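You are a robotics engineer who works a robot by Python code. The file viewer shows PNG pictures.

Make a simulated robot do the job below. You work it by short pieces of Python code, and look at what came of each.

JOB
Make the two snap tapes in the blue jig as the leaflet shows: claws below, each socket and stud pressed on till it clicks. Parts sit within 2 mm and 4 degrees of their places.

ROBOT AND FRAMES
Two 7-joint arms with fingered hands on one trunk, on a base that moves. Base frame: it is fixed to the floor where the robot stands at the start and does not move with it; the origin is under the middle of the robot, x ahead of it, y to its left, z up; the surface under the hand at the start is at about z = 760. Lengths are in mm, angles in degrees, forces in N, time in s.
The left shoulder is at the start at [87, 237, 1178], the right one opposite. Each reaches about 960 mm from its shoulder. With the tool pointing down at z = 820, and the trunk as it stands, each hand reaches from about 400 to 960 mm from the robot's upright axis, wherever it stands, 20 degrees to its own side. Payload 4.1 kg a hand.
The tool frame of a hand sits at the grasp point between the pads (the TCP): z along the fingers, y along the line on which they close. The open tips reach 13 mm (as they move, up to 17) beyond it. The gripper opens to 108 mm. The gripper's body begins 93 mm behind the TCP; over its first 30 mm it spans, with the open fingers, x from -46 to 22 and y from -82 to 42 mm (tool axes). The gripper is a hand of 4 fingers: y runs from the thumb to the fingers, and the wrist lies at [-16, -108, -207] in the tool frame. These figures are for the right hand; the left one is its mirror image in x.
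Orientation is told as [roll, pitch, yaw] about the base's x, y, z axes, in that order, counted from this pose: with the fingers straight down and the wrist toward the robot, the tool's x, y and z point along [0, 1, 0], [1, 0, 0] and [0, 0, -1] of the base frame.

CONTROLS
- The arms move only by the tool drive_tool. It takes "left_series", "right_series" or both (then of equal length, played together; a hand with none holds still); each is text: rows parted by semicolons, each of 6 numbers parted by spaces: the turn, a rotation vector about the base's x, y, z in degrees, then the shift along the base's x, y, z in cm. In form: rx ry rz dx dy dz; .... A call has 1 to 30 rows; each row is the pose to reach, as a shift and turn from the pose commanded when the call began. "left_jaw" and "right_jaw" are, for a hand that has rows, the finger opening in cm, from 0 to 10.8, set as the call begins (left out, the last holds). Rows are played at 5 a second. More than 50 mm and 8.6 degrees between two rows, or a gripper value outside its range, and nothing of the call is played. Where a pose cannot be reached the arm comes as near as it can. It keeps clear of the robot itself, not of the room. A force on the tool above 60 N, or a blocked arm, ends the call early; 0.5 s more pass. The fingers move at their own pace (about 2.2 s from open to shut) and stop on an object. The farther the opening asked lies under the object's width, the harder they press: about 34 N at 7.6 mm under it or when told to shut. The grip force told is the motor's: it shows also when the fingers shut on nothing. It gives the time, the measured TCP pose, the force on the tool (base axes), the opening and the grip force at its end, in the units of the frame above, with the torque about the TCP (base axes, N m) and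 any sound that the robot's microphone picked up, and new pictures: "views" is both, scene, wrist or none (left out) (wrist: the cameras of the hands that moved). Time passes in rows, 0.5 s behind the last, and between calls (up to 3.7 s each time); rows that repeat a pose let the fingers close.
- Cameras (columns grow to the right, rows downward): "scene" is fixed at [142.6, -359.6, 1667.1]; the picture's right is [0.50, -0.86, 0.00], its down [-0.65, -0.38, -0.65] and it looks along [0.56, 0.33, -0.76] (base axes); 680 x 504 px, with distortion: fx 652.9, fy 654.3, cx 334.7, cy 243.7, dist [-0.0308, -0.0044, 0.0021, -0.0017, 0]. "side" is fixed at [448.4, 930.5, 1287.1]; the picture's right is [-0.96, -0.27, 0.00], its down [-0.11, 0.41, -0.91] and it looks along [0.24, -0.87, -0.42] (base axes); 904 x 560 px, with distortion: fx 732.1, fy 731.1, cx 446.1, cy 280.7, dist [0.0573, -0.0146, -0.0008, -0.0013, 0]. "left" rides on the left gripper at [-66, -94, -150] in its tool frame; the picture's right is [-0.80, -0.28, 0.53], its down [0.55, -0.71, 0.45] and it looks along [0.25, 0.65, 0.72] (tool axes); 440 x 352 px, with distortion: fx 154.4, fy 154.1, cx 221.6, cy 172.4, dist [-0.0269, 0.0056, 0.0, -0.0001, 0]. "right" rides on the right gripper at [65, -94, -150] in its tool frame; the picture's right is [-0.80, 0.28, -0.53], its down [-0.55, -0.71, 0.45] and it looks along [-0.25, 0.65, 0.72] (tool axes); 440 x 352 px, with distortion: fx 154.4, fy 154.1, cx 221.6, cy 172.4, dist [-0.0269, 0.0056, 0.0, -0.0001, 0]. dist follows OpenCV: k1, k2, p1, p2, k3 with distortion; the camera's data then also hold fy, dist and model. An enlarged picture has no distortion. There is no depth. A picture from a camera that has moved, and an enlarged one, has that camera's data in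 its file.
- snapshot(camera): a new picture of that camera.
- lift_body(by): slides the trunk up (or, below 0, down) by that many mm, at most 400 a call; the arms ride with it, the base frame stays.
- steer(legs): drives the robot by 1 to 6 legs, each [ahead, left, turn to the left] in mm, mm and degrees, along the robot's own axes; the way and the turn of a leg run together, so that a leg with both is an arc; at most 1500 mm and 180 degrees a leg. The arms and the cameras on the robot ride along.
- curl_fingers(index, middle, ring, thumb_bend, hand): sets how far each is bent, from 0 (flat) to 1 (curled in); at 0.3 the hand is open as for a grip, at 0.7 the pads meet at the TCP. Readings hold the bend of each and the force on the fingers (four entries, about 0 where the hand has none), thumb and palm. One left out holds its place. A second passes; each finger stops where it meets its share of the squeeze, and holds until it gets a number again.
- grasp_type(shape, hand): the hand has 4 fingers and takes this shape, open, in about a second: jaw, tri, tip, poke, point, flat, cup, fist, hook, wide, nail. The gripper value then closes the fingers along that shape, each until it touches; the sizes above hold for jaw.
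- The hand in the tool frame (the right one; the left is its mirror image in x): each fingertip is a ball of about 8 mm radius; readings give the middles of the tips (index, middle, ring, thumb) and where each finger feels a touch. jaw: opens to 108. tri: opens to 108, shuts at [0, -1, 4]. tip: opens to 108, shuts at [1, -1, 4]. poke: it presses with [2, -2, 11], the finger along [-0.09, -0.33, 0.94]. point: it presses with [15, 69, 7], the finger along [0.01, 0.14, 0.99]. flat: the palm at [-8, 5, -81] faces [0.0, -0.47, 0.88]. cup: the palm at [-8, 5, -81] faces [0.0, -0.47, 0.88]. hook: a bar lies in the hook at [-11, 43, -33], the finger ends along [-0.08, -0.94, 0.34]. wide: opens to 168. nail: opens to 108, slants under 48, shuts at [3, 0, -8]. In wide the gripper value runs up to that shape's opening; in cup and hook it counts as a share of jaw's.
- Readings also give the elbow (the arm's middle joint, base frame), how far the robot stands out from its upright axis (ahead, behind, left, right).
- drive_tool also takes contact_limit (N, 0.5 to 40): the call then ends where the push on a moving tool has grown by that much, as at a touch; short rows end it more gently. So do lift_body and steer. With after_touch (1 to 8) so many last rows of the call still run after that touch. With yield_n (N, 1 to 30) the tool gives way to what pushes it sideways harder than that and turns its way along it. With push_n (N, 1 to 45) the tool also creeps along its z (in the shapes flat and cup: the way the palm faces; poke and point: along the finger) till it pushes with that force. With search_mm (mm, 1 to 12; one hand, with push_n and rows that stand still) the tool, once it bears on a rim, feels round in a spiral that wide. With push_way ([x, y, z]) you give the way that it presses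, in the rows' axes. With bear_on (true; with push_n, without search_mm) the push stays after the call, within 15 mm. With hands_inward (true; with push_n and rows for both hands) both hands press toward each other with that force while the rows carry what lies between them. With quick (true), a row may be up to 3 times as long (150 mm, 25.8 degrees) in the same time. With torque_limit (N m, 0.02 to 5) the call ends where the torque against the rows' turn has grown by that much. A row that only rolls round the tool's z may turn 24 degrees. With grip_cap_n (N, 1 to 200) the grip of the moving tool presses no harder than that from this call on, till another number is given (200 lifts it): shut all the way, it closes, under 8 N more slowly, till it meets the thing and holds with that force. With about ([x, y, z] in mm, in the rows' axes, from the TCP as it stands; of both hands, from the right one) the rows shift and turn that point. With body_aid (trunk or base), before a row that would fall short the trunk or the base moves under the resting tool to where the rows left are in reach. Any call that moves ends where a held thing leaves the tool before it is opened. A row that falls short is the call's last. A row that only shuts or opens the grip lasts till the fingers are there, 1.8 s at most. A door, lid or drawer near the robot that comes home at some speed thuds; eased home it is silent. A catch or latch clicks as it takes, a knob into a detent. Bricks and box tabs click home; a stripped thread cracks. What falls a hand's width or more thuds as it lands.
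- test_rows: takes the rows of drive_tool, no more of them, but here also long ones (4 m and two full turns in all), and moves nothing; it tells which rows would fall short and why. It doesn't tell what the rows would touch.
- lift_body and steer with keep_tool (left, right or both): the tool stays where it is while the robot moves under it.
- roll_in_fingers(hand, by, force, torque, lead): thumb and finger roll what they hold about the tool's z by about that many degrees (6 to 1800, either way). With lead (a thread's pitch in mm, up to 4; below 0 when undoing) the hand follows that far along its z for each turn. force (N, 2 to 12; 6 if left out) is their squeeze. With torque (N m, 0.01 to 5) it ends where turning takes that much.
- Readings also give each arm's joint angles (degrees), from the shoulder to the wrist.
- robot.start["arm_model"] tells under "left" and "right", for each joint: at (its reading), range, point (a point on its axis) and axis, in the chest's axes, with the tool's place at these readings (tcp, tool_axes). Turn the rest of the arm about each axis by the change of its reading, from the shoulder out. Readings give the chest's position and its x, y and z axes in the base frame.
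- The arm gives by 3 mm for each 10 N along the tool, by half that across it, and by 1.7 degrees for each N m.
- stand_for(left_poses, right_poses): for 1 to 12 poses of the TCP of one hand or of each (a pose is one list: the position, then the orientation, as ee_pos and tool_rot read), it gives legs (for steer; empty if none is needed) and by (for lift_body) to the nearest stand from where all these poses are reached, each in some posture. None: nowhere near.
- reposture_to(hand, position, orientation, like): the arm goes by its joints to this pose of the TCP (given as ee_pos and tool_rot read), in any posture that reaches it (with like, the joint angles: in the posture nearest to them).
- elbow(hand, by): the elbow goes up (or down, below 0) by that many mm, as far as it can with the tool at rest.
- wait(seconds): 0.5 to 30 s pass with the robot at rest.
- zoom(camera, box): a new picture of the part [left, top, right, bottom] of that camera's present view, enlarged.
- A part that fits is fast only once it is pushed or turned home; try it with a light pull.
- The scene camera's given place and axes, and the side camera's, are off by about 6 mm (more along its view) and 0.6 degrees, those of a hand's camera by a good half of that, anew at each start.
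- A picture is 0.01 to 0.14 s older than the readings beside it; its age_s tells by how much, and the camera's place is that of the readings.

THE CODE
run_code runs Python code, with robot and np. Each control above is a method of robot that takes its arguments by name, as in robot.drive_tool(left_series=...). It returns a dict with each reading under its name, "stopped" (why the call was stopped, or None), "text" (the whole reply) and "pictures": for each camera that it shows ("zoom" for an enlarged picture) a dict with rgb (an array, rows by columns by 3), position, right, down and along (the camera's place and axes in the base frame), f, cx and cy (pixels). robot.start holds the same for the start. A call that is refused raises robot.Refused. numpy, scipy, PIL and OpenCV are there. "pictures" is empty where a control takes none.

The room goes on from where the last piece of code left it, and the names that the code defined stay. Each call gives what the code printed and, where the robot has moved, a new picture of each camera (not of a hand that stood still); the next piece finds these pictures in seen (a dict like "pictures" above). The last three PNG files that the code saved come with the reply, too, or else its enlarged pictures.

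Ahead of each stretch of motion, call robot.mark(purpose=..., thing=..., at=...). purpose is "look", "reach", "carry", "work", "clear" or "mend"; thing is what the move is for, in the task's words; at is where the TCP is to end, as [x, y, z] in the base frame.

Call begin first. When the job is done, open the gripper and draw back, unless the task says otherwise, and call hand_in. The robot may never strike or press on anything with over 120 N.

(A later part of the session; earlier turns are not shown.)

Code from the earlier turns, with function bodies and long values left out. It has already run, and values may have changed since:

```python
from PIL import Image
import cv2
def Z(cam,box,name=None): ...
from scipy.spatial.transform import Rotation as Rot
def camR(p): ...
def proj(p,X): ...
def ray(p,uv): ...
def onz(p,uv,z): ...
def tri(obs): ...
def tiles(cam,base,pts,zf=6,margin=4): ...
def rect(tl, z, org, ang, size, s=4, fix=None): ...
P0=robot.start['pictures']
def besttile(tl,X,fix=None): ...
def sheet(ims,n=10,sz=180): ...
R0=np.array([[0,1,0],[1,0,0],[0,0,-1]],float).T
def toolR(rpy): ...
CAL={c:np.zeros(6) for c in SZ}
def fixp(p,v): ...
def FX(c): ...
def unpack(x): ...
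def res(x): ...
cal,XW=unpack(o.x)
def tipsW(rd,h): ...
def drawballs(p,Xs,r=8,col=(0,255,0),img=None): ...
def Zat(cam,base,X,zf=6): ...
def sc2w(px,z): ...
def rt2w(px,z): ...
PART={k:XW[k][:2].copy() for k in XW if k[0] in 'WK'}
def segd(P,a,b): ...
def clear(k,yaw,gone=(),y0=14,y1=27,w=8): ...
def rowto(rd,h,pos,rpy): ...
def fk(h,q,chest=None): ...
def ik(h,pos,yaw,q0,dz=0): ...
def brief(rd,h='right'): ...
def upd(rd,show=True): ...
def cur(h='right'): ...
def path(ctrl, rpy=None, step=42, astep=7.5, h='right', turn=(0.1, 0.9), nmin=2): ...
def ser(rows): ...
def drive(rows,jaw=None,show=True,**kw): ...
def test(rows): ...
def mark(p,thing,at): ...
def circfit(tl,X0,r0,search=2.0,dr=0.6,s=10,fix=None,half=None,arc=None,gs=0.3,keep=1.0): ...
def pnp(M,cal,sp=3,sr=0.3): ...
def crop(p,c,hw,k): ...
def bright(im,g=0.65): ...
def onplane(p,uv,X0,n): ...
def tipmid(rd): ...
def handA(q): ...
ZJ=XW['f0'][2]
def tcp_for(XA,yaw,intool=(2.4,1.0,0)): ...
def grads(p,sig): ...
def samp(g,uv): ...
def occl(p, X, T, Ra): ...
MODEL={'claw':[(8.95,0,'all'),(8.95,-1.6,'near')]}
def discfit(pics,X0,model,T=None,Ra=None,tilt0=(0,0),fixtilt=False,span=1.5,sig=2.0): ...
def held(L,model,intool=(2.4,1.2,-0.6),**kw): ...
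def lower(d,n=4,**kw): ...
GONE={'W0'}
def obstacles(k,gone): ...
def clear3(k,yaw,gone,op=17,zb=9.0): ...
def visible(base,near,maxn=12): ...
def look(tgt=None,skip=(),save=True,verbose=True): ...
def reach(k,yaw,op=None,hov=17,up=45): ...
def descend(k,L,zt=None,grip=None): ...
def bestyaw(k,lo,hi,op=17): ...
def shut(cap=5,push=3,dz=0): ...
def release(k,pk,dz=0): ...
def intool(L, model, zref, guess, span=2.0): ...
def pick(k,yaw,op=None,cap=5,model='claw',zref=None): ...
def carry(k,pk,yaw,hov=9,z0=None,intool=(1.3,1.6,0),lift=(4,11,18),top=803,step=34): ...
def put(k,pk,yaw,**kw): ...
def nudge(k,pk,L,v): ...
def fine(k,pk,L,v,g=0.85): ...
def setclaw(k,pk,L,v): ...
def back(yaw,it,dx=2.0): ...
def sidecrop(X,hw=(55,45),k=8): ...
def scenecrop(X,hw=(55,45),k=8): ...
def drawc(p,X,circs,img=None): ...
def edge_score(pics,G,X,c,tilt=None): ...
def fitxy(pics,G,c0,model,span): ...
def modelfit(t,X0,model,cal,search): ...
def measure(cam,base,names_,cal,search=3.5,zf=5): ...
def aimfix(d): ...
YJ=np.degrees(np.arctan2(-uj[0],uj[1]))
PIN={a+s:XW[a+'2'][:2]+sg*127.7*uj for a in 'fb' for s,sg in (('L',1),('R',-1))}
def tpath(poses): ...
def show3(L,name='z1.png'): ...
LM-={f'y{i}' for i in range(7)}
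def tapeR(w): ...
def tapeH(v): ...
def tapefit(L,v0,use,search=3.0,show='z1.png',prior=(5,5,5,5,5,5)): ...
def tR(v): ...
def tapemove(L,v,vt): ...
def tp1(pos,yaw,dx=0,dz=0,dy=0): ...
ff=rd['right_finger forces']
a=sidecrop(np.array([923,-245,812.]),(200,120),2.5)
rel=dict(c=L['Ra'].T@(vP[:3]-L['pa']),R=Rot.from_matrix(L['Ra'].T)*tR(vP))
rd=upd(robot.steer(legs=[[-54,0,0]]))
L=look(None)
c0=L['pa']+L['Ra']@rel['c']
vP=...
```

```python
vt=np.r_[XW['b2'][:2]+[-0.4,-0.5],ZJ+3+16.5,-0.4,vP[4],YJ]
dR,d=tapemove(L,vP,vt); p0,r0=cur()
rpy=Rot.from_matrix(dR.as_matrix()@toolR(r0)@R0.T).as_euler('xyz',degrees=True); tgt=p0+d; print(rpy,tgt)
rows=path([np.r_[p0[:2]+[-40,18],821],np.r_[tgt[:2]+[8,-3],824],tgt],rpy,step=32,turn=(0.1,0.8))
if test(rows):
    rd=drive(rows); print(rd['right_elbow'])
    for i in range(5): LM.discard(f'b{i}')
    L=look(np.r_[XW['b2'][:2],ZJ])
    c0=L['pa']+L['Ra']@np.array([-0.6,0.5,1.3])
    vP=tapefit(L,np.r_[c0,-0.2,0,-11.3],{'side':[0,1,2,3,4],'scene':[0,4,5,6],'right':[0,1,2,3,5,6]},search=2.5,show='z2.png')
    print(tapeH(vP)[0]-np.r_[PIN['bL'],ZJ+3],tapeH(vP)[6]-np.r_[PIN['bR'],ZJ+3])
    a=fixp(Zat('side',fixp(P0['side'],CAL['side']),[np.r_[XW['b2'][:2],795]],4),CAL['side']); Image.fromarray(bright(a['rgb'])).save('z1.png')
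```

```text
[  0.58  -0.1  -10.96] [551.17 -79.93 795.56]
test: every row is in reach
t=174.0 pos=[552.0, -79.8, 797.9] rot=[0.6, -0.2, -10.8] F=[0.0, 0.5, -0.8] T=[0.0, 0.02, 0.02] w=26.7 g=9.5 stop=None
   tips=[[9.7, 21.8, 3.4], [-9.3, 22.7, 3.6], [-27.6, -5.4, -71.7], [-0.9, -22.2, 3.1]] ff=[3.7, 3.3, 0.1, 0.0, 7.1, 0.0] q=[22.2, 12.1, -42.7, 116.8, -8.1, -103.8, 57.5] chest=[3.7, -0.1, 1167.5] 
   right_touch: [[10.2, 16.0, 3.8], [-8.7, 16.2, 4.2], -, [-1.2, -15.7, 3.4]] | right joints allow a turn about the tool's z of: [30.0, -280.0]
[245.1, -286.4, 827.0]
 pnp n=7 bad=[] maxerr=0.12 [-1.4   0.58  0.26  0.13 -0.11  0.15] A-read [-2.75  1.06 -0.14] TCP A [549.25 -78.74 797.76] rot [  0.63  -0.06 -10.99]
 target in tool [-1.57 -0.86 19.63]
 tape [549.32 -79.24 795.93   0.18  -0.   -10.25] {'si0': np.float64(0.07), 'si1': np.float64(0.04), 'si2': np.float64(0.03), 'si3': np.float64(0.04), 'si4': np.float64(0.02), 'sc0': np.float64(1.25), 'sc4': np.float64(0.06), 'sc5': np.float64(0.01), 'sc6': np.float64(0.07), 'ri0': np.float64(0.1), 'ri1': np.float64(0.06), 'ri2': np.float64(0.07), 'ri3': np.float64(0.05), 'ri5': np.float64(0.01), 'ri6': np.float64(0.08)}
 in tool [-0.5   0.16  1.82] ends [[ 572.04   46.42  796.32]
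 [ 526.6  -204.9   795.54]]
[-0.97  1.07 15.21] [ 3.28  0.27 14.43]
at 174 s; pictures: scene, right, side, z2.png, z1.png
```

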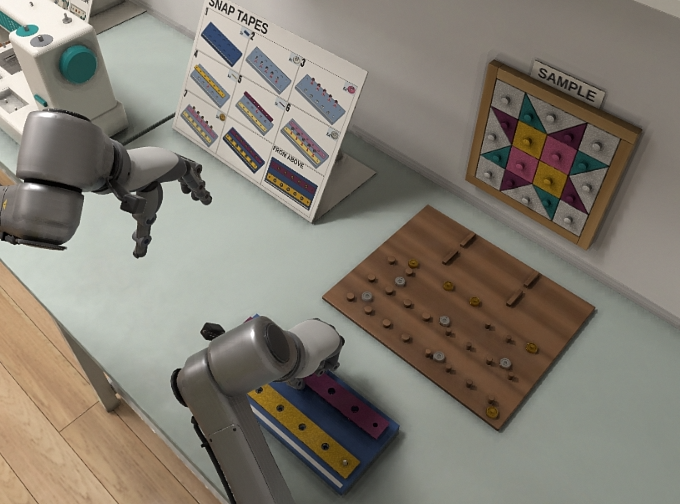

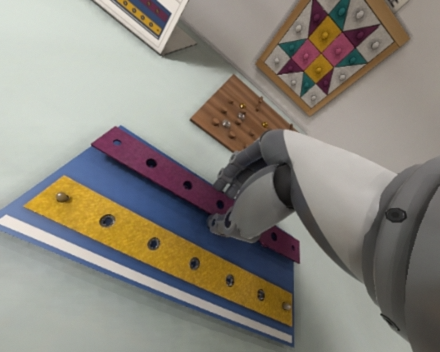

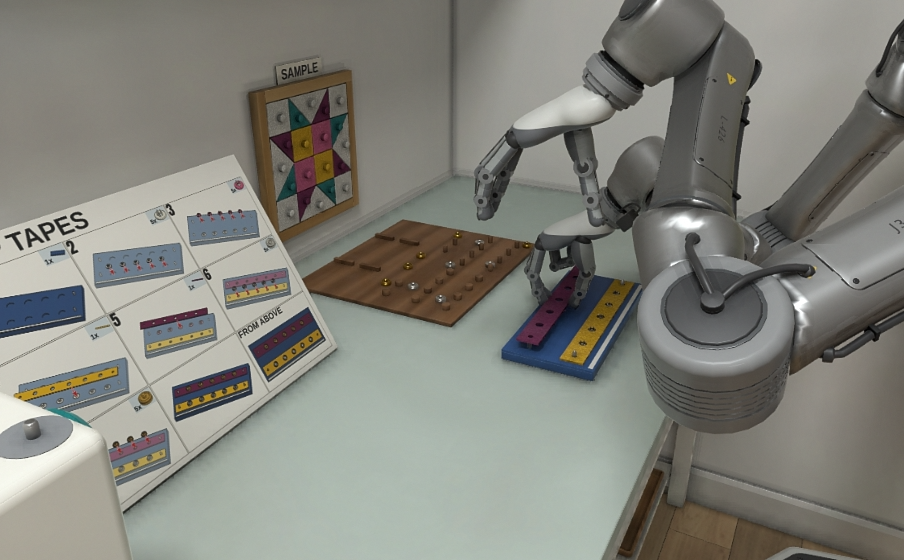

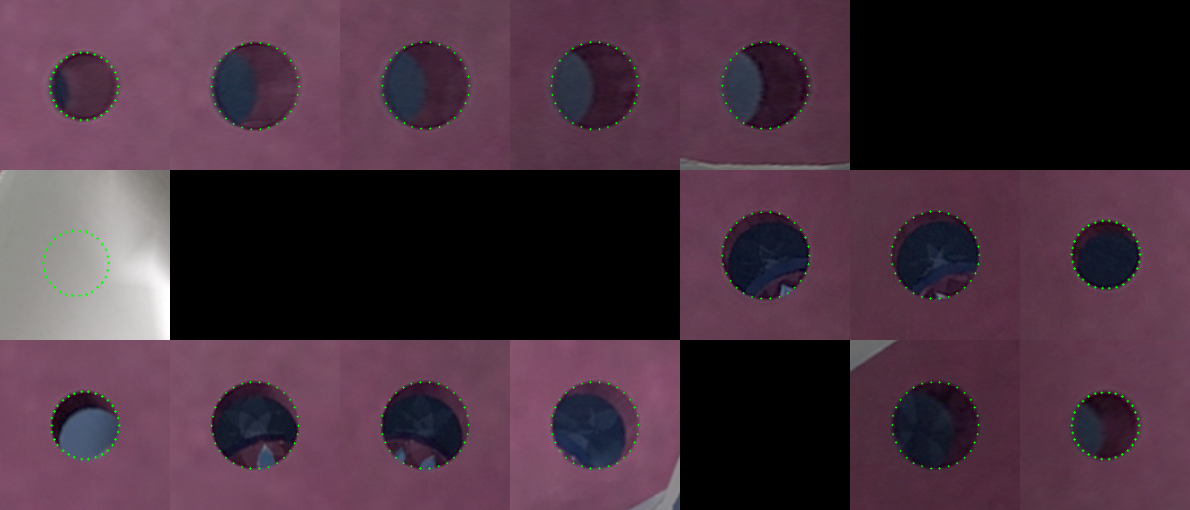

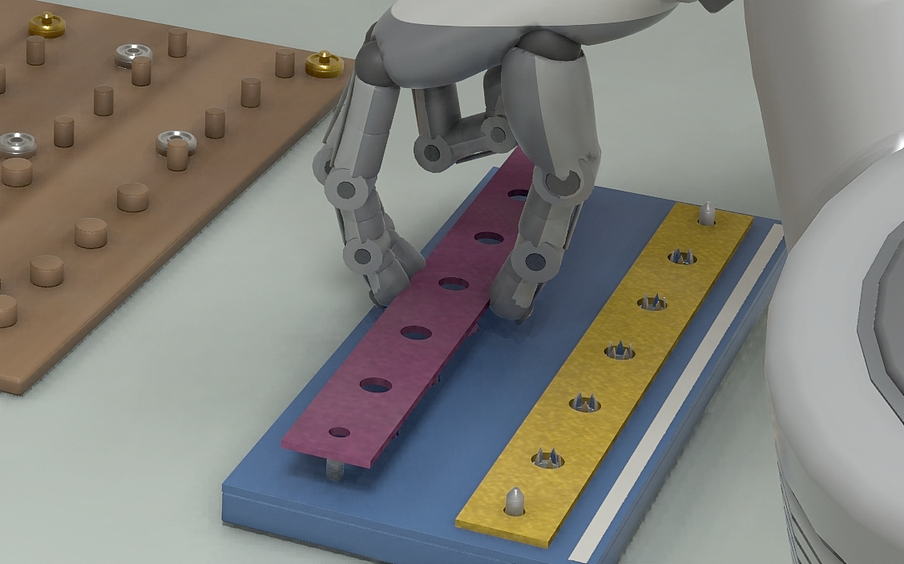

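```python
vt=np.r_[XW['b2'][:2]+[-0.1,0.0],vP[2]-7.6,0,vP[4],YJ-0.08]
dR,d=tapemove(L,vP,vt); print(dR.as_rotvec(degrees=True),d)
a=np.array([.6,1,1,1,1]); z=np.array([.04,.14,.42,.78,1])
rows=np.c_[a[:,None]*dR.as_rotvec(degrees=True),a*d[0]/10,a*d[1]/10,z*d[2]/10]
rd=drive(rows,contact_limit=4)
L=look(np.r_[XW['b2'][:2],ZJ])
c0=L['pa']+L['Ra']@np.array([-0.5,0.2,1.7])
vP=tapefit(L,np.r_[c0,0,0,-11.2],{'side':[0,1,2,3,4],'scene':[4,5,6],'right':[0,1,2,3,5,6]},search=2.0,show='z2.png')
print(tapeH(vP)[0]-np.r_[PIN['bL'],ZJ+3],tapeH(vP)[6]-np.r_[PIN['bR'],ZJ+3])
a=fixp(Zat('side',fixp(P0['side'],CAL['side']),[np.r_[XW['b2'][:2],785]],4),CAL['side']); Image.fromarray(bright(a['rgb'])).save('z1.png')
```

```text
[-0.17  0.03 -1.05] [-1.24 -0.66 -7.6 ]
t=175.5 pos=[550.5, -80.2, 790.2] rot=[0.6, -0.1, -11.8] F=[1.1, 0.3, 0.7] T=[0.03, 0.04, 0.01] w=28.8 g=8.8 stop=None
   tips=[[9.7, 21.8, 3.4], [-9.3, 22.7, 3.6], [-27.6, -5.4, -71.7], [-0.9, -22.2, 3.1]] ff=[3.8, 3.5, 0.0, 0.0, 7.2, 0.1] q=[21.5, 11.9, -42.9, 116.1, -9.0, -103.3, 58.3] chest=[3.5, 0.0, 1167.5] 
   right_touch: [[10.4, 15.9, 3.5], [-8.6, 16.9, 5.5], -, [-0.6, -16.0, 3.3]] | right joints allow a turn about the tool's z of: [30.0, -280.0]
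 pnp n=7 bad=[] maxerr=0.07 [-0.9   1.19  1.15  0.03 -0.15  0.14] A-read [-2.83  0.15  0.68] TCP A [547.67 -80.05 790.88] rot [  0.62   0.08 -12.  ]
 target in tool [ 0.1   0.47 12.77]
 tape [547.91 -80.5  789.33   1.53  -0.   -11.13] {'si0': np.float64(0.05), 'si1': np.float64(0.03), 'si2': np.float64(0.03), 'si3': np.float64(0.05), 'si4': np.float64(0.06), 'sc4': np.float64(0.05), 'sc5': np.float64(0.06), 'sc6': np.float64(0.0), 'ri0': np.float64(0.03), 'ri1': np.float64(0.09), 'ri2': np.float64(0.05), 'ri3': np.float64(0.03), 'ri5': np.float64(0.09), 'ri6': np.float64(0.14)}
 in tool [-0.41  0.32  1.54] ends [[ 572.55   44.75  792.74]
 [ 523.26 -205.75  785.91]]
[-0.46 -0.6  11.64] [-0.07 -0.58  4.81]
at 176 s; pictures: scene, right, side, z2.png, z1.png
```

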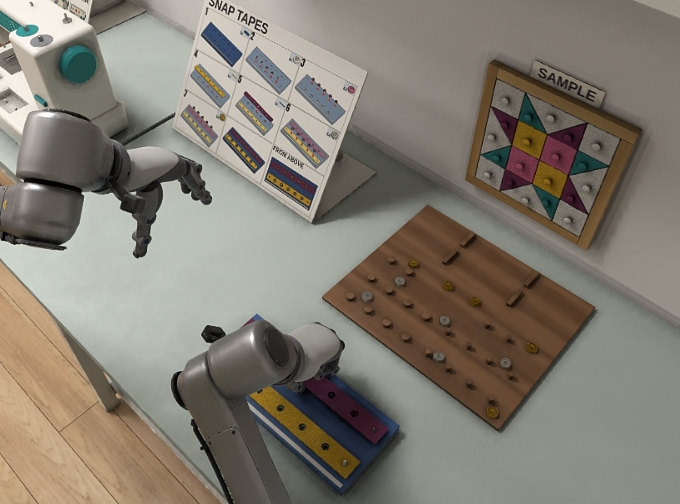

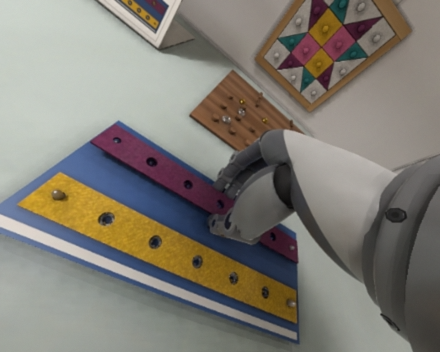

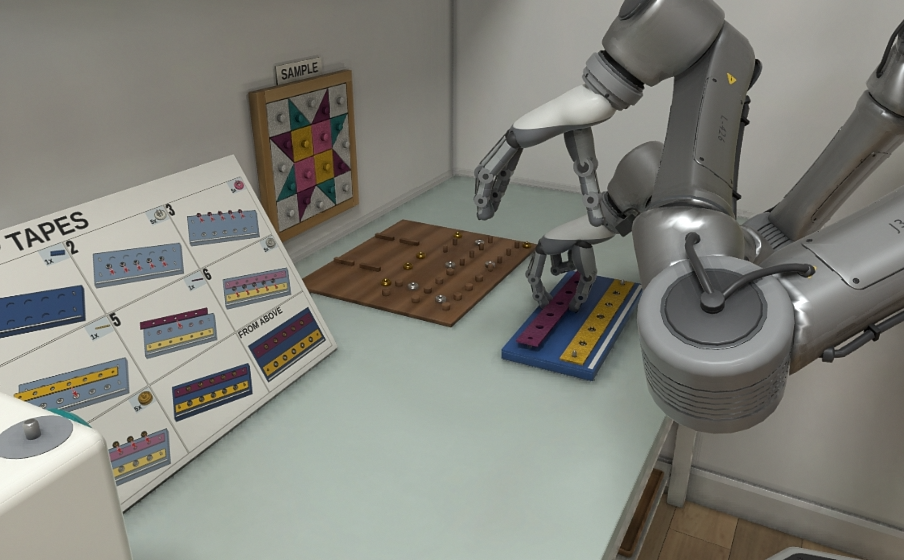

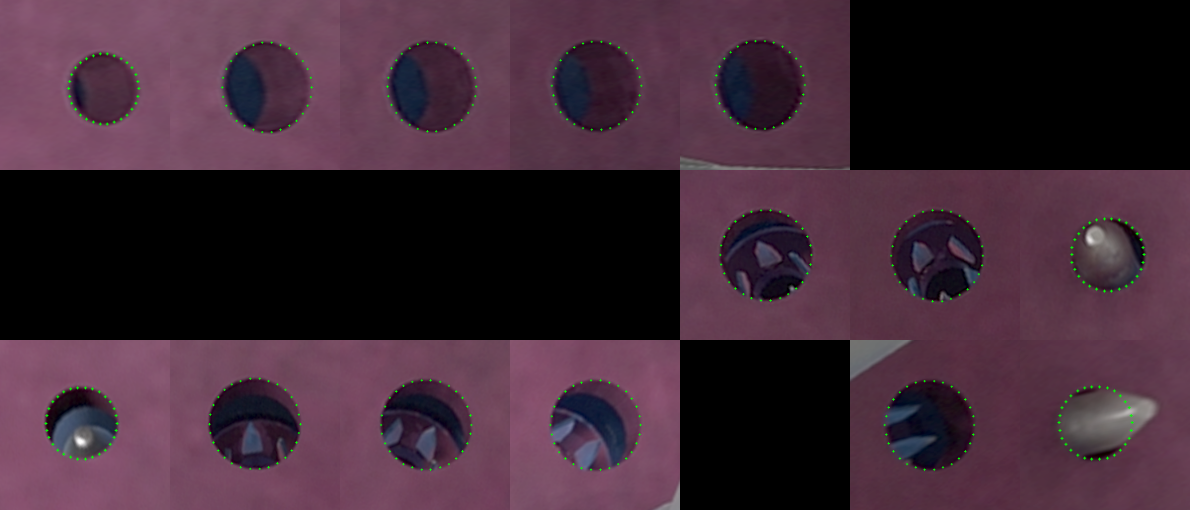

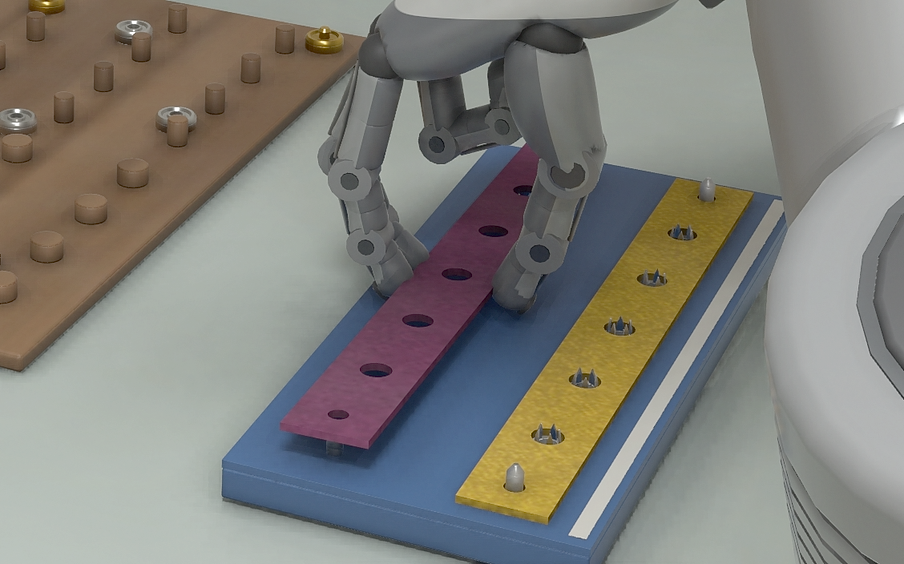

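```python
vt=np.r_[XW['b2'][:2]+[0.0,-0.1],vP[2]-0.3,0.15,vP[4],vP[5]]
dR,d=tapemove(L,vP,vt); print(dR.as_rotvec(degrees=True),d)
a=np.array([.5,1])
rd=drive(np.c_[a[:,None]*dR.as_rotvec(degrees=True),a[:,None]*d/10],contact_limit=4)
L=look(np.r_[XW['b2'][:2],ZJ])
c0=L['pa']+L['Ra']@np.array([-0.4,0.3,1.6])
vP=tapefit(L,np.r_[c0,0.3,0,-11.2],{'side':[0,1,2,3,4],'scene':[4,5,6],'right':[0,1,2,3,5,6]},search=2.5,show='z2.png')
print(tapeH(vP)[0]-np.r_[PIN['bL'],ZJ+3],tapeH(vP)[6]-np.r_[PIN['bR'],ZJ+3])
a=fixp(Zat('side',fixp(P0['side'],CAL['side']),[np.r_[XW['b2'][:2],785]],4),CAL['side']); Image.fromarray(bright(a['rgb'])).save('z1.png')
```

```text
[-1.36  0.27 -0.  ] [ 0.27  0.53 -0.31]
t=176.4 pos=[549.9, -79.8, 790.3] rot=[-0.9, 0.0, -11.9] F=[-0.4, 0.5, -0.1] T=[-0.01, 0.02, 0.02] w=28.8 g=8.9 stop=None
   tips=[[9.7, 21.8, 3.4], [-9.3, 22.7, 3.6], [-27.6, -5.4, -71.7], [-0.9, -22.2, 3.1]] ff=[3.6, 3.6, 0.1, 0.0, 7.3, 0.0] q=[22.1, 11.7, -43.5, 115.4, -9.6, -104.4, 58.0] chest=[3.7, 0.1, 1167.5] 
   right_touch: [[10.5, 16.4, 4.0], [-9.1, 16.0, 4.5], -, [-0.8, -15.6, 3.3]] | right joints allow a turn about the tool's z of: [30.0, -280.0]
 pnp n=7 bad=[] maxerr=0.11 [-0.82  1.92  0.25  0.04 -0.17  0.14] A-read [-1.78  0.29  0.67] TCP A [548.12 -79.51 790.97] rot [ -0.88   0.   -12.04]
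 target in tool [-0.19  0.13 12.87]
 tape [548.36 -80.   789.4    0.02   0.   -11.17] {'si0': np.float64(0.06), 'si1': np.float64(0.06), 'si2': np.float64(0.02), 'si3': np.float64(0.02), 'si4': np.float64(0.07), 'sc4': np.float64(0.06), 'sc5': np.float64(0.04), 'sc6': np.float64(0.06), 'ri0': np.float64(0.01), 'ri1': np.float64(0.03), 'ri2': np.float64(0.02), 'ri3': np.float64(0.02), 'ri5': np.float64(0.0), 'ri6': np.float64(0.05)}
 in tool [-0.4   0.34  1.59] ends [[ 573.1    45.29  789.45]
 [ 523.63 -205.28  789.35]]
[ 0.09 -0.06  8.34] [ 0.3  -0.1   8.24]
at 176 s; pictures: scene, side, z2.png, z1.png
```

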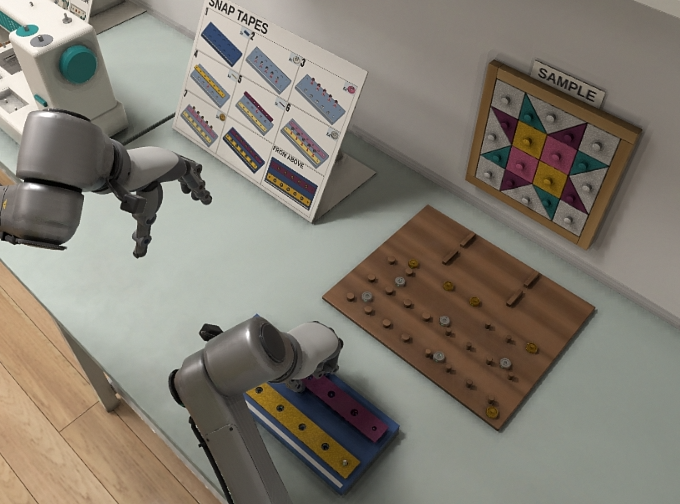

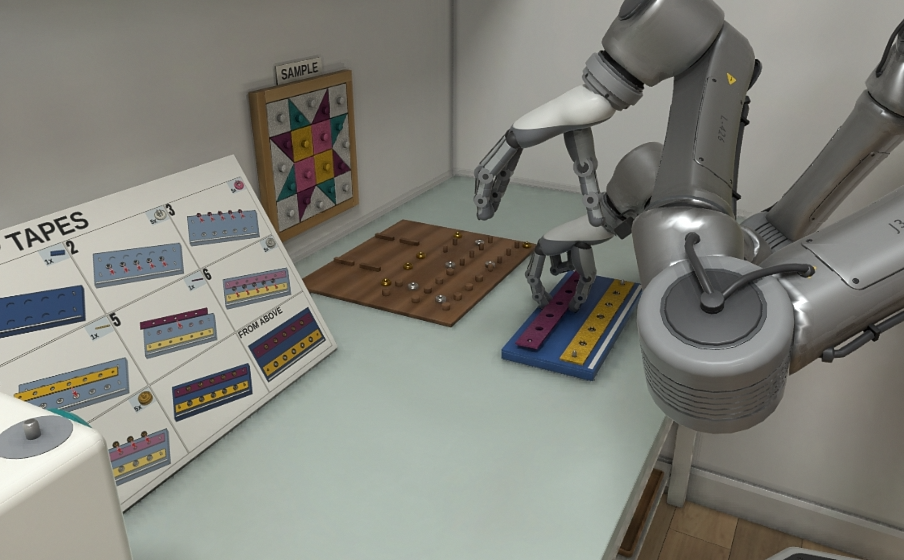

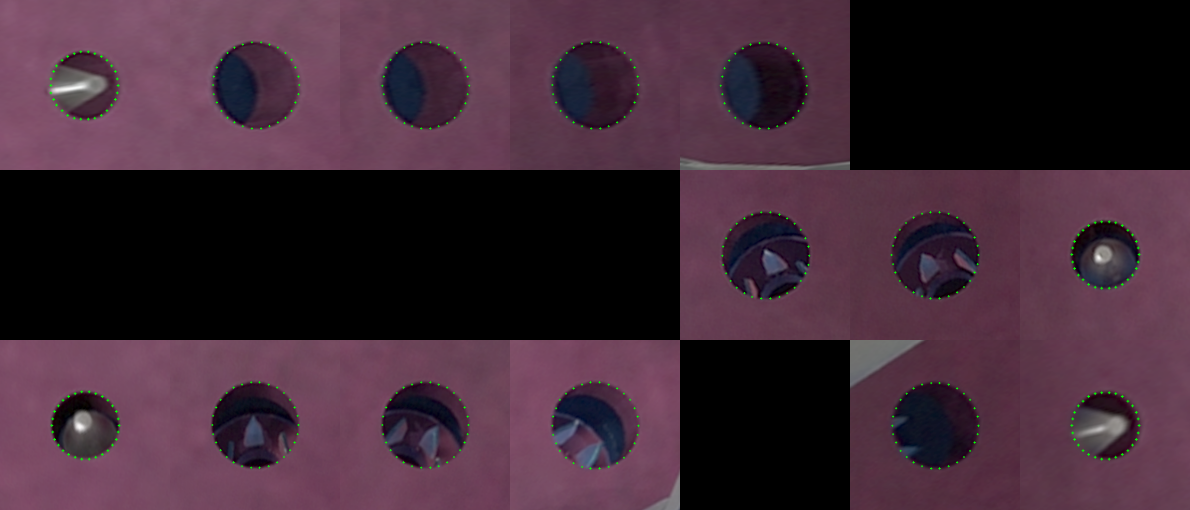

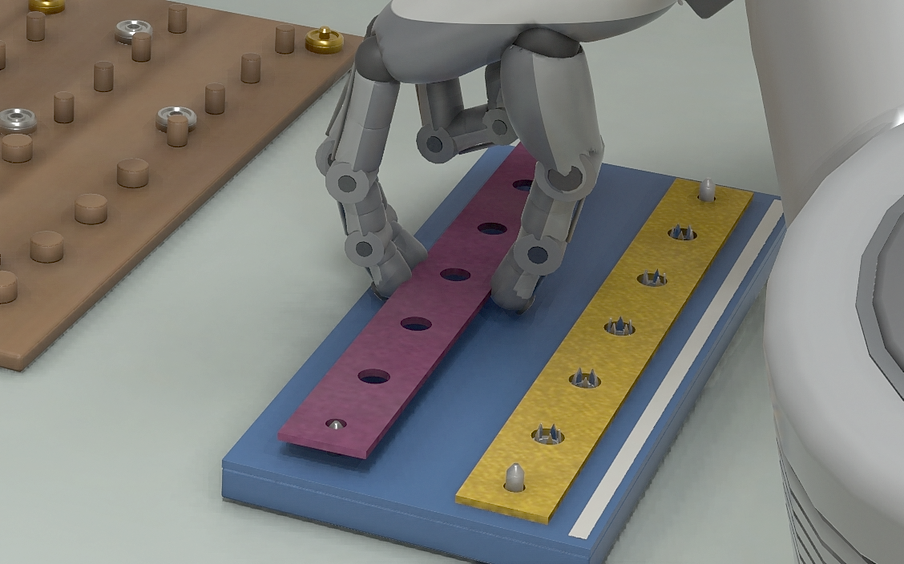

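```python
p0,_=cur(); mark('clear','purple tape',p0+[0,0,30])
rd=drive(np.zeros((2,6)),jaw=40)
L=look(np.r_[XW['b2'][:2],ZJ])
a=fixp(Zat('side',fixp(P0['side'],CAL['side']),[np.r_[XW['b2'][:2],785]],4),CAL['side']); Image.fromarray(bright(a['rgb'])).save('z1.png')
vP=tapefit(L,np.r_[XW['b2'][:2],ZJ+3,0,0,YJ],{'side':[0,1,2,3,4],'scene':[4,5,6],'right':[0,1,2,3,5,6]},search=2.0,show='z2.png')
print(tapeH(vP)[0]-np.r_[PIN['bL'],ZJ+3],tapeH(vP)[6]-np.r_[PIN['bR'],ZJ+3])
```

```text
t=178.1 pos=[549.9, -79.8, 790.6] rot=[-0.9, -0.1, -11.8] F=[0.2, 0.1, 0.0] T=[-0.04, 0.0, 0.01] w=40.0 g=0.0 stop=None
   tips=[[9.8, 26.7, 3.6], [-8.3, 28.2, 3.7], [-27.0, -8.7, -60.7], [-1.7, -27.9, 2.9]] ff=[0.0, 0.1, 0.0, 0.1, 0.0, 0.0] q=[22.1, 11.7, -43.5, 115.5, -9.6, -104.4, 58.0] chest=[3.6, 0.0, 1167.5] 
   left_mean force: [0.2, 0.0, -0.12] | right_mean force: [0.09, 0.16, 0.15] | right joints allow a turn about the tool's z of: [30.0, -280.0]
 pnp n=7 bad=[] maxerr=0.05 [-0.78  1.9   0.3   0.03 -0.17  0.13] A-read [-1.84  0.31  0.58] TCP A [548.06 -79.49 791.18] rot [ -0.86  -0.02 -12.01]
 target in tool [-0.2   0.19 13.08]
 tape [548.44 -80.09 781.16   0.01   0.   -11.25] {'si0': np.float64(0.06), 'si1': np.float64(0.07), 'si2': np.float64(0.03), 'si3': np.float64(0.08), 'si4': np.float64(0.11), 'sc4': np.float64(0.07), 'sc5': np.float64(0.02), 'sc6': np.float64(0.09), 'ri0': np.float64(0.13), 'ri1': np.float64(0.03), 'ri2': np.float64(0.09), 'ri3': np.float64(0.03), 'ri5': np.float64(0.44), 'ri6': np.float64(0.05)}
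 in tool [-0.36  0.49 10.03] ends [[ 573.35   45.15  781.18]
 [ 523.53 -205.34  781.14]]
[ 0.34 -0.19  0.07] [ 0.21 -0.17  0.03]
at 178 s; pictures: scene, right, side, z1.png, z2.png
```

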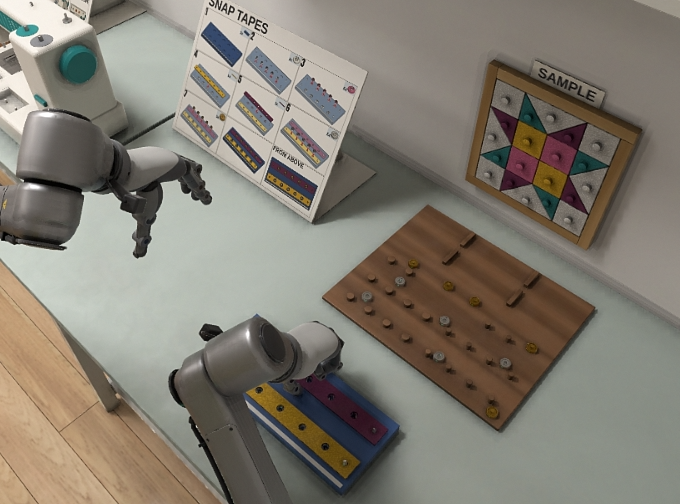

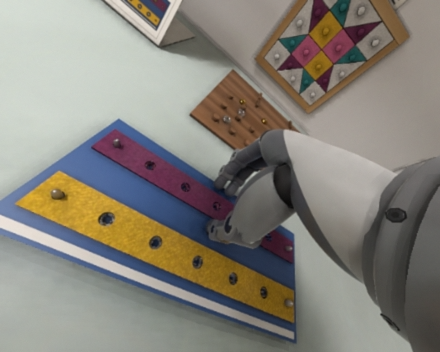

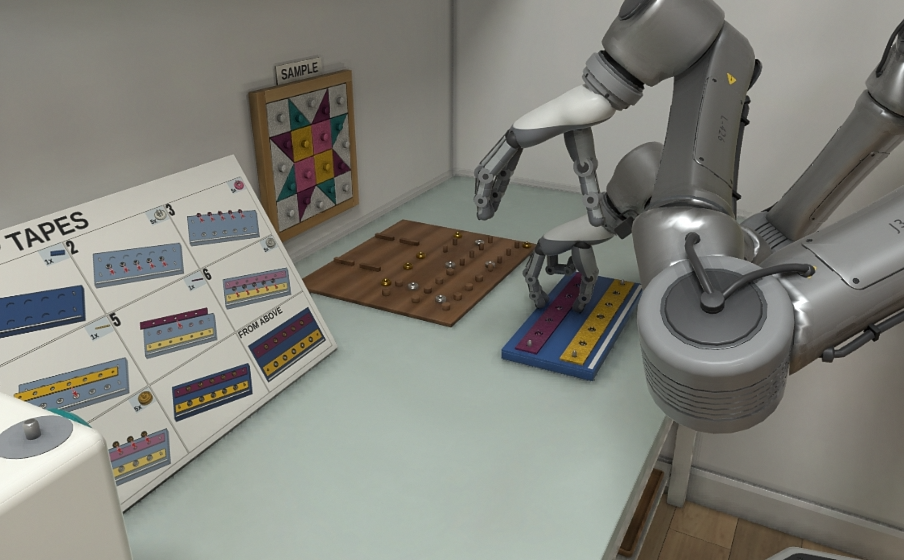

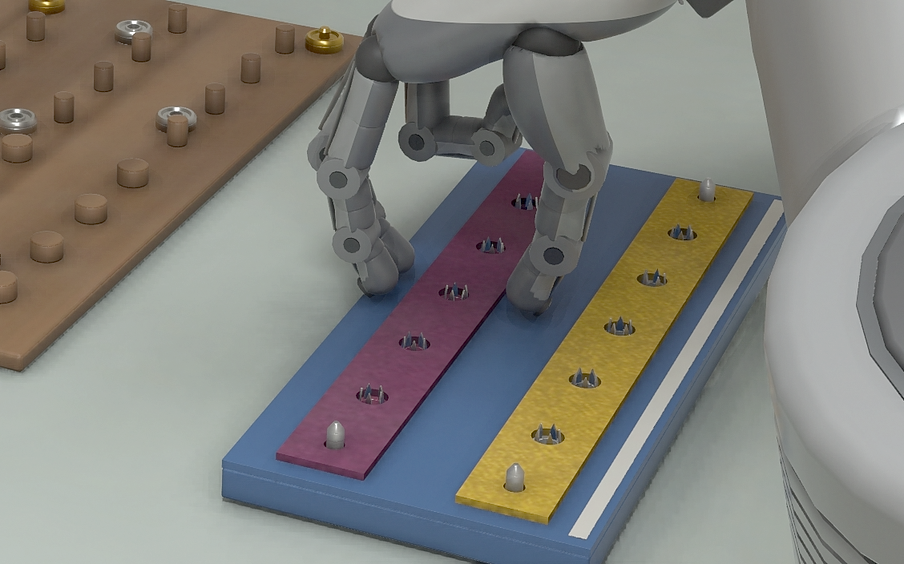

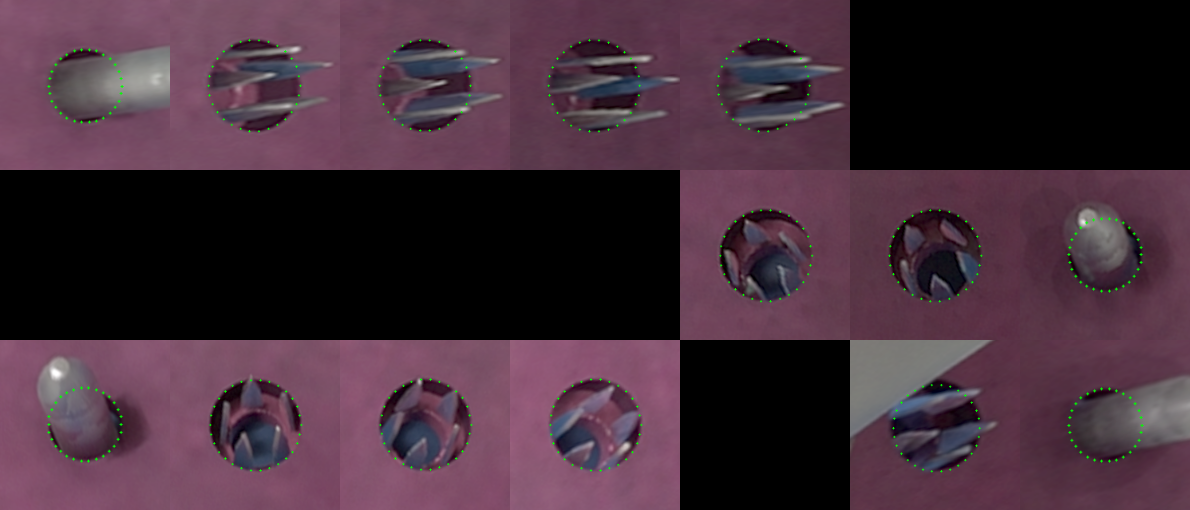

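```python
HP=tapeH(vP); HP[:,2]=781.16
for i in range(7): XW[f'p{i}']=HP[i].copy()
for i in range(1,6): LM.add(f'p{i}')
a=Z('side',[160,230,340,400]); b=Z('side',[60,400,220,510])
Image.fromarray(np.hstack([cv2.resize(bright(a['rgb']),(820,774)),cv2.resize(bright(b['rgb']),(1000,688))[np.clip(np.arange(774),0,687)]])).save('z1.png')
ims=[];ims2=[]
for i in range(1,6):
    w=fixp(Zat('right',L['q'],[XW[f'y{i}']],6),L['v']); w=crop(w,proj(w,XW[f'y{i}'])[0],(55,55),3); ims.append(bright(w['rgb']))
    s=sidecrop(XW[f'y{i}'],(33,33),5); ims2.append(bright(s['rgb']))
Image.fromarray(np.vstack([np.hstack(ims),np.hstack(ims2)])).save('z2.png')
print(MODEL)
```

```text
{'claw': [(8.95, 0, 'all'), (8.95, -1.6, 'near')], 'S': [(np.float64(8.97), np.float64(0.5), 'near'), (np.float64(9.04), np.float64(3.49), 'near'), (np.float64(8.0), np.float64(6.24), 'far'), (np.float64(6.71), np.float64(6.33), 'far'), (np.float64(2.94), np.float64(6.1), 'all')], 'G': [(np.float64(8.8), np.float64(0.32), 'near'), (np.float64(9.0), np.float64(3.48), 'near'), (np.float64(7.96), np.float64(6.28), 'far'), (np.float64(6.73), np.float64(6.31), 'far'), (np.float64(2.87), np.float64(8.55), 'near')]}
at 178 s; pictures: z1.png, z2.png
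```

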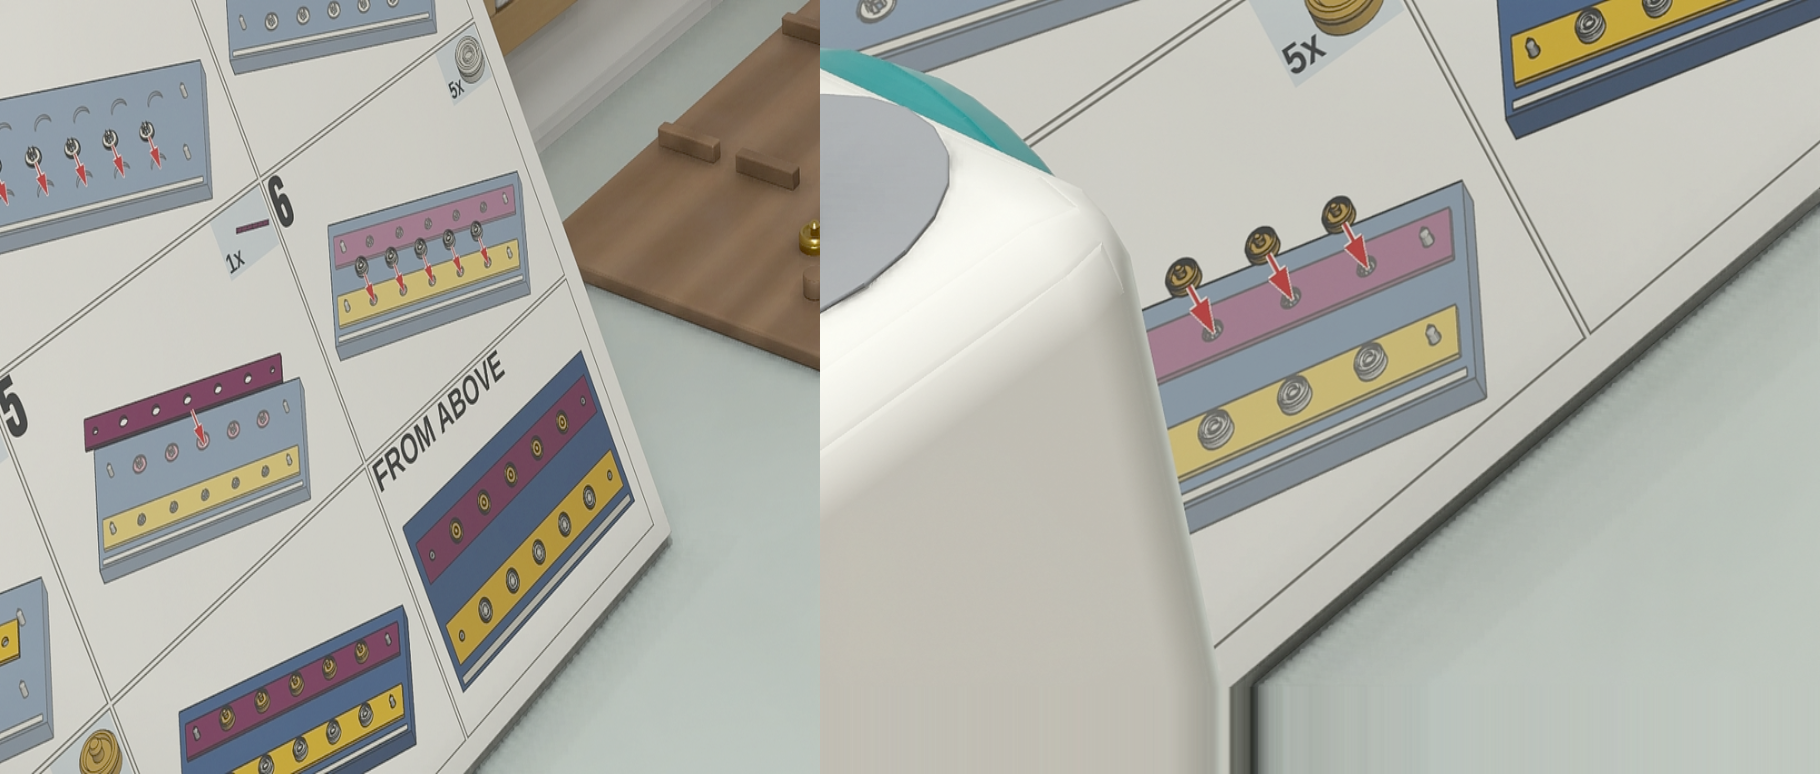

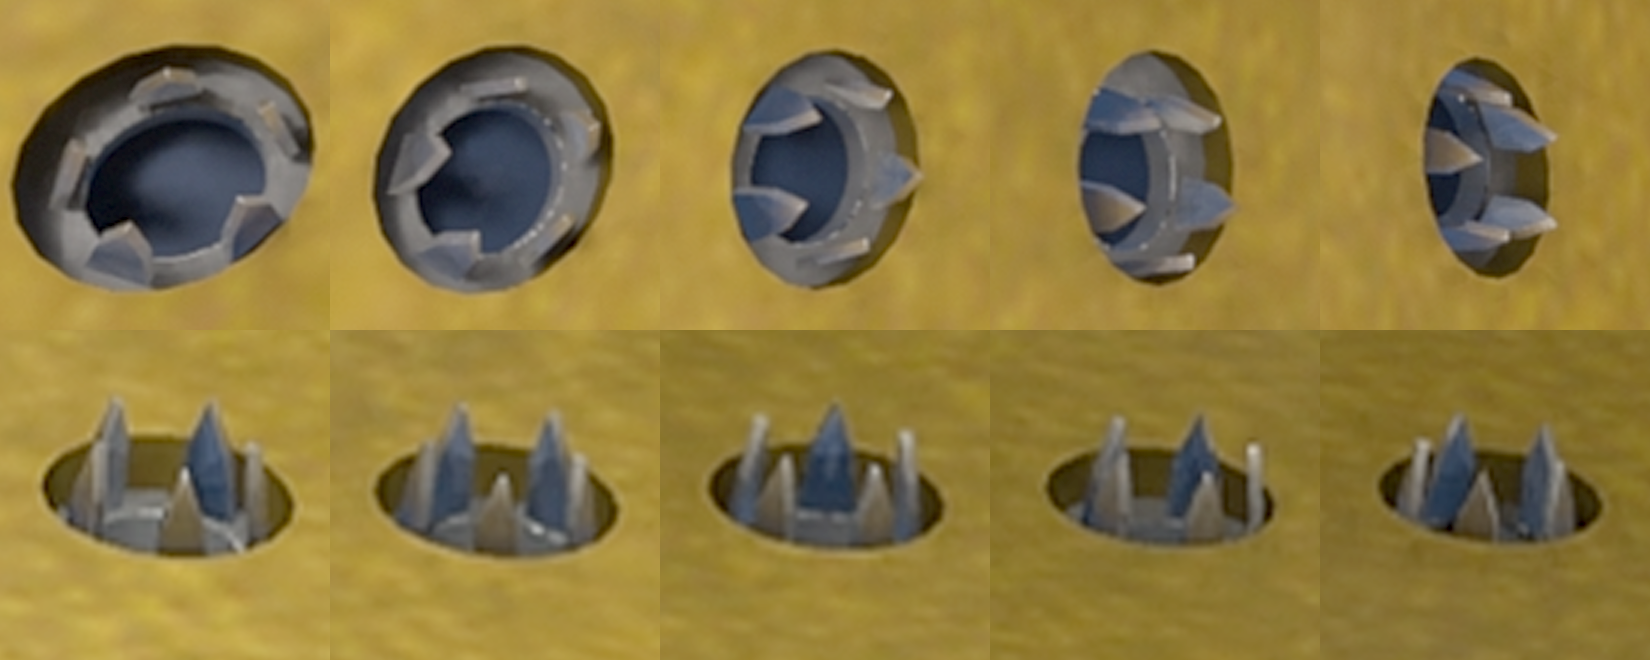

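```python
Wt=[[(180,68),(268,102),(244,197),(132,223),(82,142)],[(188,80),(265,132),(235,218),(147,232),(120,152)],[(230,95),(260,175),(205,245),(148,205),(160,117)],[(230,120),(245,208),(202,262),(155,207),(167,122)],[(237,137),(237,222),(188,235),(160,157),(190,97)]]
St=[[(115,398),(211,400),(253,443),(186,466),(101,440)],[(461,402),(553,410),(579,453),(503,473),(428,440)],[(761,415),(836,401),(905,430),(876,462),(786,453)],[(1118,416),(1200,415),(1254,445),(1206,472),(1123,452)],[(1460,412),(1545,425),(1560,462),(1485,472),(1422,438)]]
CL={}
for i in range(5):
    X=XW[f'y{i+1}']; w=fixp(Zat('right',L['q'],[X],6),L['v']); w=crop(w,proj(w,X)[0],(55,55),3); s=sidecrop(X,(33,33),5)
    uw=np.array(Wt[i],float); us=np.array(St[i],float)-[330*i,330]
    C,e=tri([(w,uw.mean(0)),(s,us.mean(0))]); P=onz(w,uw,C[2])
    print(i,C,np.round(e,2),'vs pocket',C[:2]-XW[f'f{i}'][:2],'vs hole',C[:2]-X[:2],'r',np.linalg.norm(P-P.mean(0),axis=1).mean().round(2))
    CL[f'f{i}']=C
for k in ['S0','S1','S2','S3','S4','G0','G1','G2','G3','G4']:
    print(k,PART[k],{y:round(clear3(k,y,GONE|({'S0','S1','S2','S3','S4'} if k[0]=='G' else set()),22),1) for y in range(-60,91,10)})
```

```text
0 [503.17  19.77 784.46] [0.16 0.16] vs pocket [ 0.17 -0.84] vs hole [ 0.14 -0.46] r 3.68
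1 [494.21 -24.36 784.34] [0.03 0.03] vs pocket [-0.02 -0.94] vs hole [-0.06 -0.55] r 3.6
2 [485.51 -68.49 784.36] [0.02 0.02] vs pocket [-0.02 -1.01] vs hole [-0.01 -0.63] r 3.65
3 [ 476.05 -111.96  784.47] [0.01 0.01] vs pocket [-0.75 -0.41] vs hole [-0.73 -0.07] r 3.66
4 [ 468.08 -156.12  784.18] [0.02 0.02] vs pocket [ 0.   -0.53] vs hole [ 0.05 -0.18] r 3.82
S0 [735.99 -79.44] {-60: np.float64(-5.1), -50: np.float64(-5.1), -40: np.float64(-3.5), -30: np.float64(-0.3), -20: np.float64(3.1), -10: np.float64(3.7), 0: np.float64(-0.1), 10: np.float64(-3.5), 20: np.float64(-5.1), 30: np.float64(-5.1), 40: np.float64(-5.1), 50: np.float64(-3.0), 60: np.float64(0.5), 70: np.float64(4.5), 80: np.float64(6.1), 90: np.float64(2.3)}
S1 [ 792.67 -113.36] {-60: np.float64(3.1), -50: np.float64(1.2), -40: np.float64(-2.5), -30: np.float64(-4.9), -20: np.float64(-5.3), -10: np.float64(-6.1), 0: np.float64(-5.4), 10: np.float64(-4.1), 20: np.float64(-0.8), 30: np.float64(2.6), 40: np.float64(1.5), 50: np.float64(2.6), 60: np.float64(4.9), 70: np.float64(9.2), 80: np.float64(14.2), 90: np.float64(9.0)}
S2 [ 756.24 -213.73] {-60: np.float64(-3.1), -50: np.float64(0.2), -40: np.float64(4.1), -30: np.float64(8.1), -20: np.float64(7.7), -10: np.float64(4.5), 0: np.float64(1.2), 10: np.float64(-2.1), 20: np.float64(-5.8), 30: np.float64(-8.3), 40: np.float64(-8.3), 50: np.float64(-7.6), 60: np.float64(-3.6), 70: np.float64(0.2), 80: np.float64(0.2), 90: np.float64(-3.1)}
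S3 [ 689.36 -234.1 ] {-60: np.float64(-6.0), -50: np.float64(-2.9), -40: np.float64(0.2), -30: np.float64(3.2), -20: np.float64(6.1), -10: np.float64(6.6), 0: np.float64(3.1), 10: np.float64(2.4), 20: np.float64(2.2), 30: np.float64(-1.6), 40: np.float64(-5.7), 50: np.float64(-8.3), 60: np.float64(-8.3), 70: np.float64(-6.8), 80: np.float64(-4.0), 90: np.float64(-7.1)}
S4 [ 730.58 -329.85] {-60: np.float64(-7.5), -50: np.float64(-3.4), -40: np.float64(0.7), -30: np.float64(4.6), -20: np.float64(7.5), -10: np.float64(5.2), 0: np.float64(1.9), 10: np.float64(-1.4), 20: np.float64(-5.2), 30: np.float64(-8.3), 40: np.float64(-8.3), 50: np.float64(-8.1), 60: np.float64(-4.0), 70: np.float64(-0.0), 80: np.float64(1.2), 90: np.float64(-2.8)}
G0 [ 840.91 -116.16] {-60: np.float64(-0.6), -50: np.float64(2.5), -40: np.float64(0.5), -30: np.float64(-2.7), -20: np.float64(-5.9), -10: np.float64(-7.0), 0: np.float64(-7.0), 10: np.float64(-7.0), 20: np.float64(-6.8), 30: np.float64(-3.9), 40: np.float64(-0.6), 50: np.float64(2.6), 60: np.float64(5.8), 70: np.float64(8.8), 80: np.float64(6.9), 90: np.float64(2.4)}
G1 [ 826.5  -189.92] {-60: np.float64(17.3), -50: np.float64(22.9), -40: np.float64(27.3), -30: np.float64(27.0), -20: np.float64(25.4), -10: np.float64(23.1), 0: np.float64(23.3), 10: np.float64(25.9), 20: np.float64(28.3), 30: np.float64(23.7), 40: np.float64(18.2), 50: np.float64(12.6), 60: np.float64(7.7), 70: np.float64(4.8), 80: np.float64(3.1), 90: np.float64(4.9)}
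G2 [ 818.73 -242.24] {-60: np.float64(18.6), -50: np.float64(24.2), -40: np.float64(29.3), -30: np.float64(30.4), -20: np.float64(27.1), -10: np.float64(26.2), 0: np.float64(22.8), 10: np.float64(16.4), 20: np.float64(9.7), 30: np.float64(3.8), 40: np.float64(0.2), 50: np.float64(0.2), 60: np.float64(3.8), 70: np.float64(6.2), 80: np.float64(4.7), 90: np.float64(5.3)}
G3 [ 779.52 -356.88] {-60: np.float64(3.9), -50: np.float64(9.5), -40: np.float64(14.7), -30: np.float64(18.0), -20: np.float64(14.1), -10: np.float64(13.0), 0: np.float64(15.0), 10: np.float64(19.4), 20: np.float64(25.5), 30: np.float64(24.2), 40: np.float64(20.6), 50: np.float64(16.0), 60: np.float64(10.9), 70: np.float64(5.4), 80: np.float64(-0.2), 90: np.float64(-4.0)}
G4 [ 642.19 -342.22] {-60: np.float64(14.5), -50: np.float64(12.0), -40: np.float64(9.3), -30: np.float64(6.4), -20: np.float64(3.5), -10: np.float64(0.4), 0: np.float64(-2.8), 10: np.float64(-6.1), 20: np.float64(-7.8), 30: np.float64(-7.8), 40: np.float64(-7.6), 50: np.float64(-4.8), 60: np.float64(-1.6), 70: np.float64(1.6), 80: np.float64(4.6), 90: np.float64(7.6)}
at 178 s; pictures: 1623_zoom.png, 1624_zoom.png, 1625_zoom.png
```

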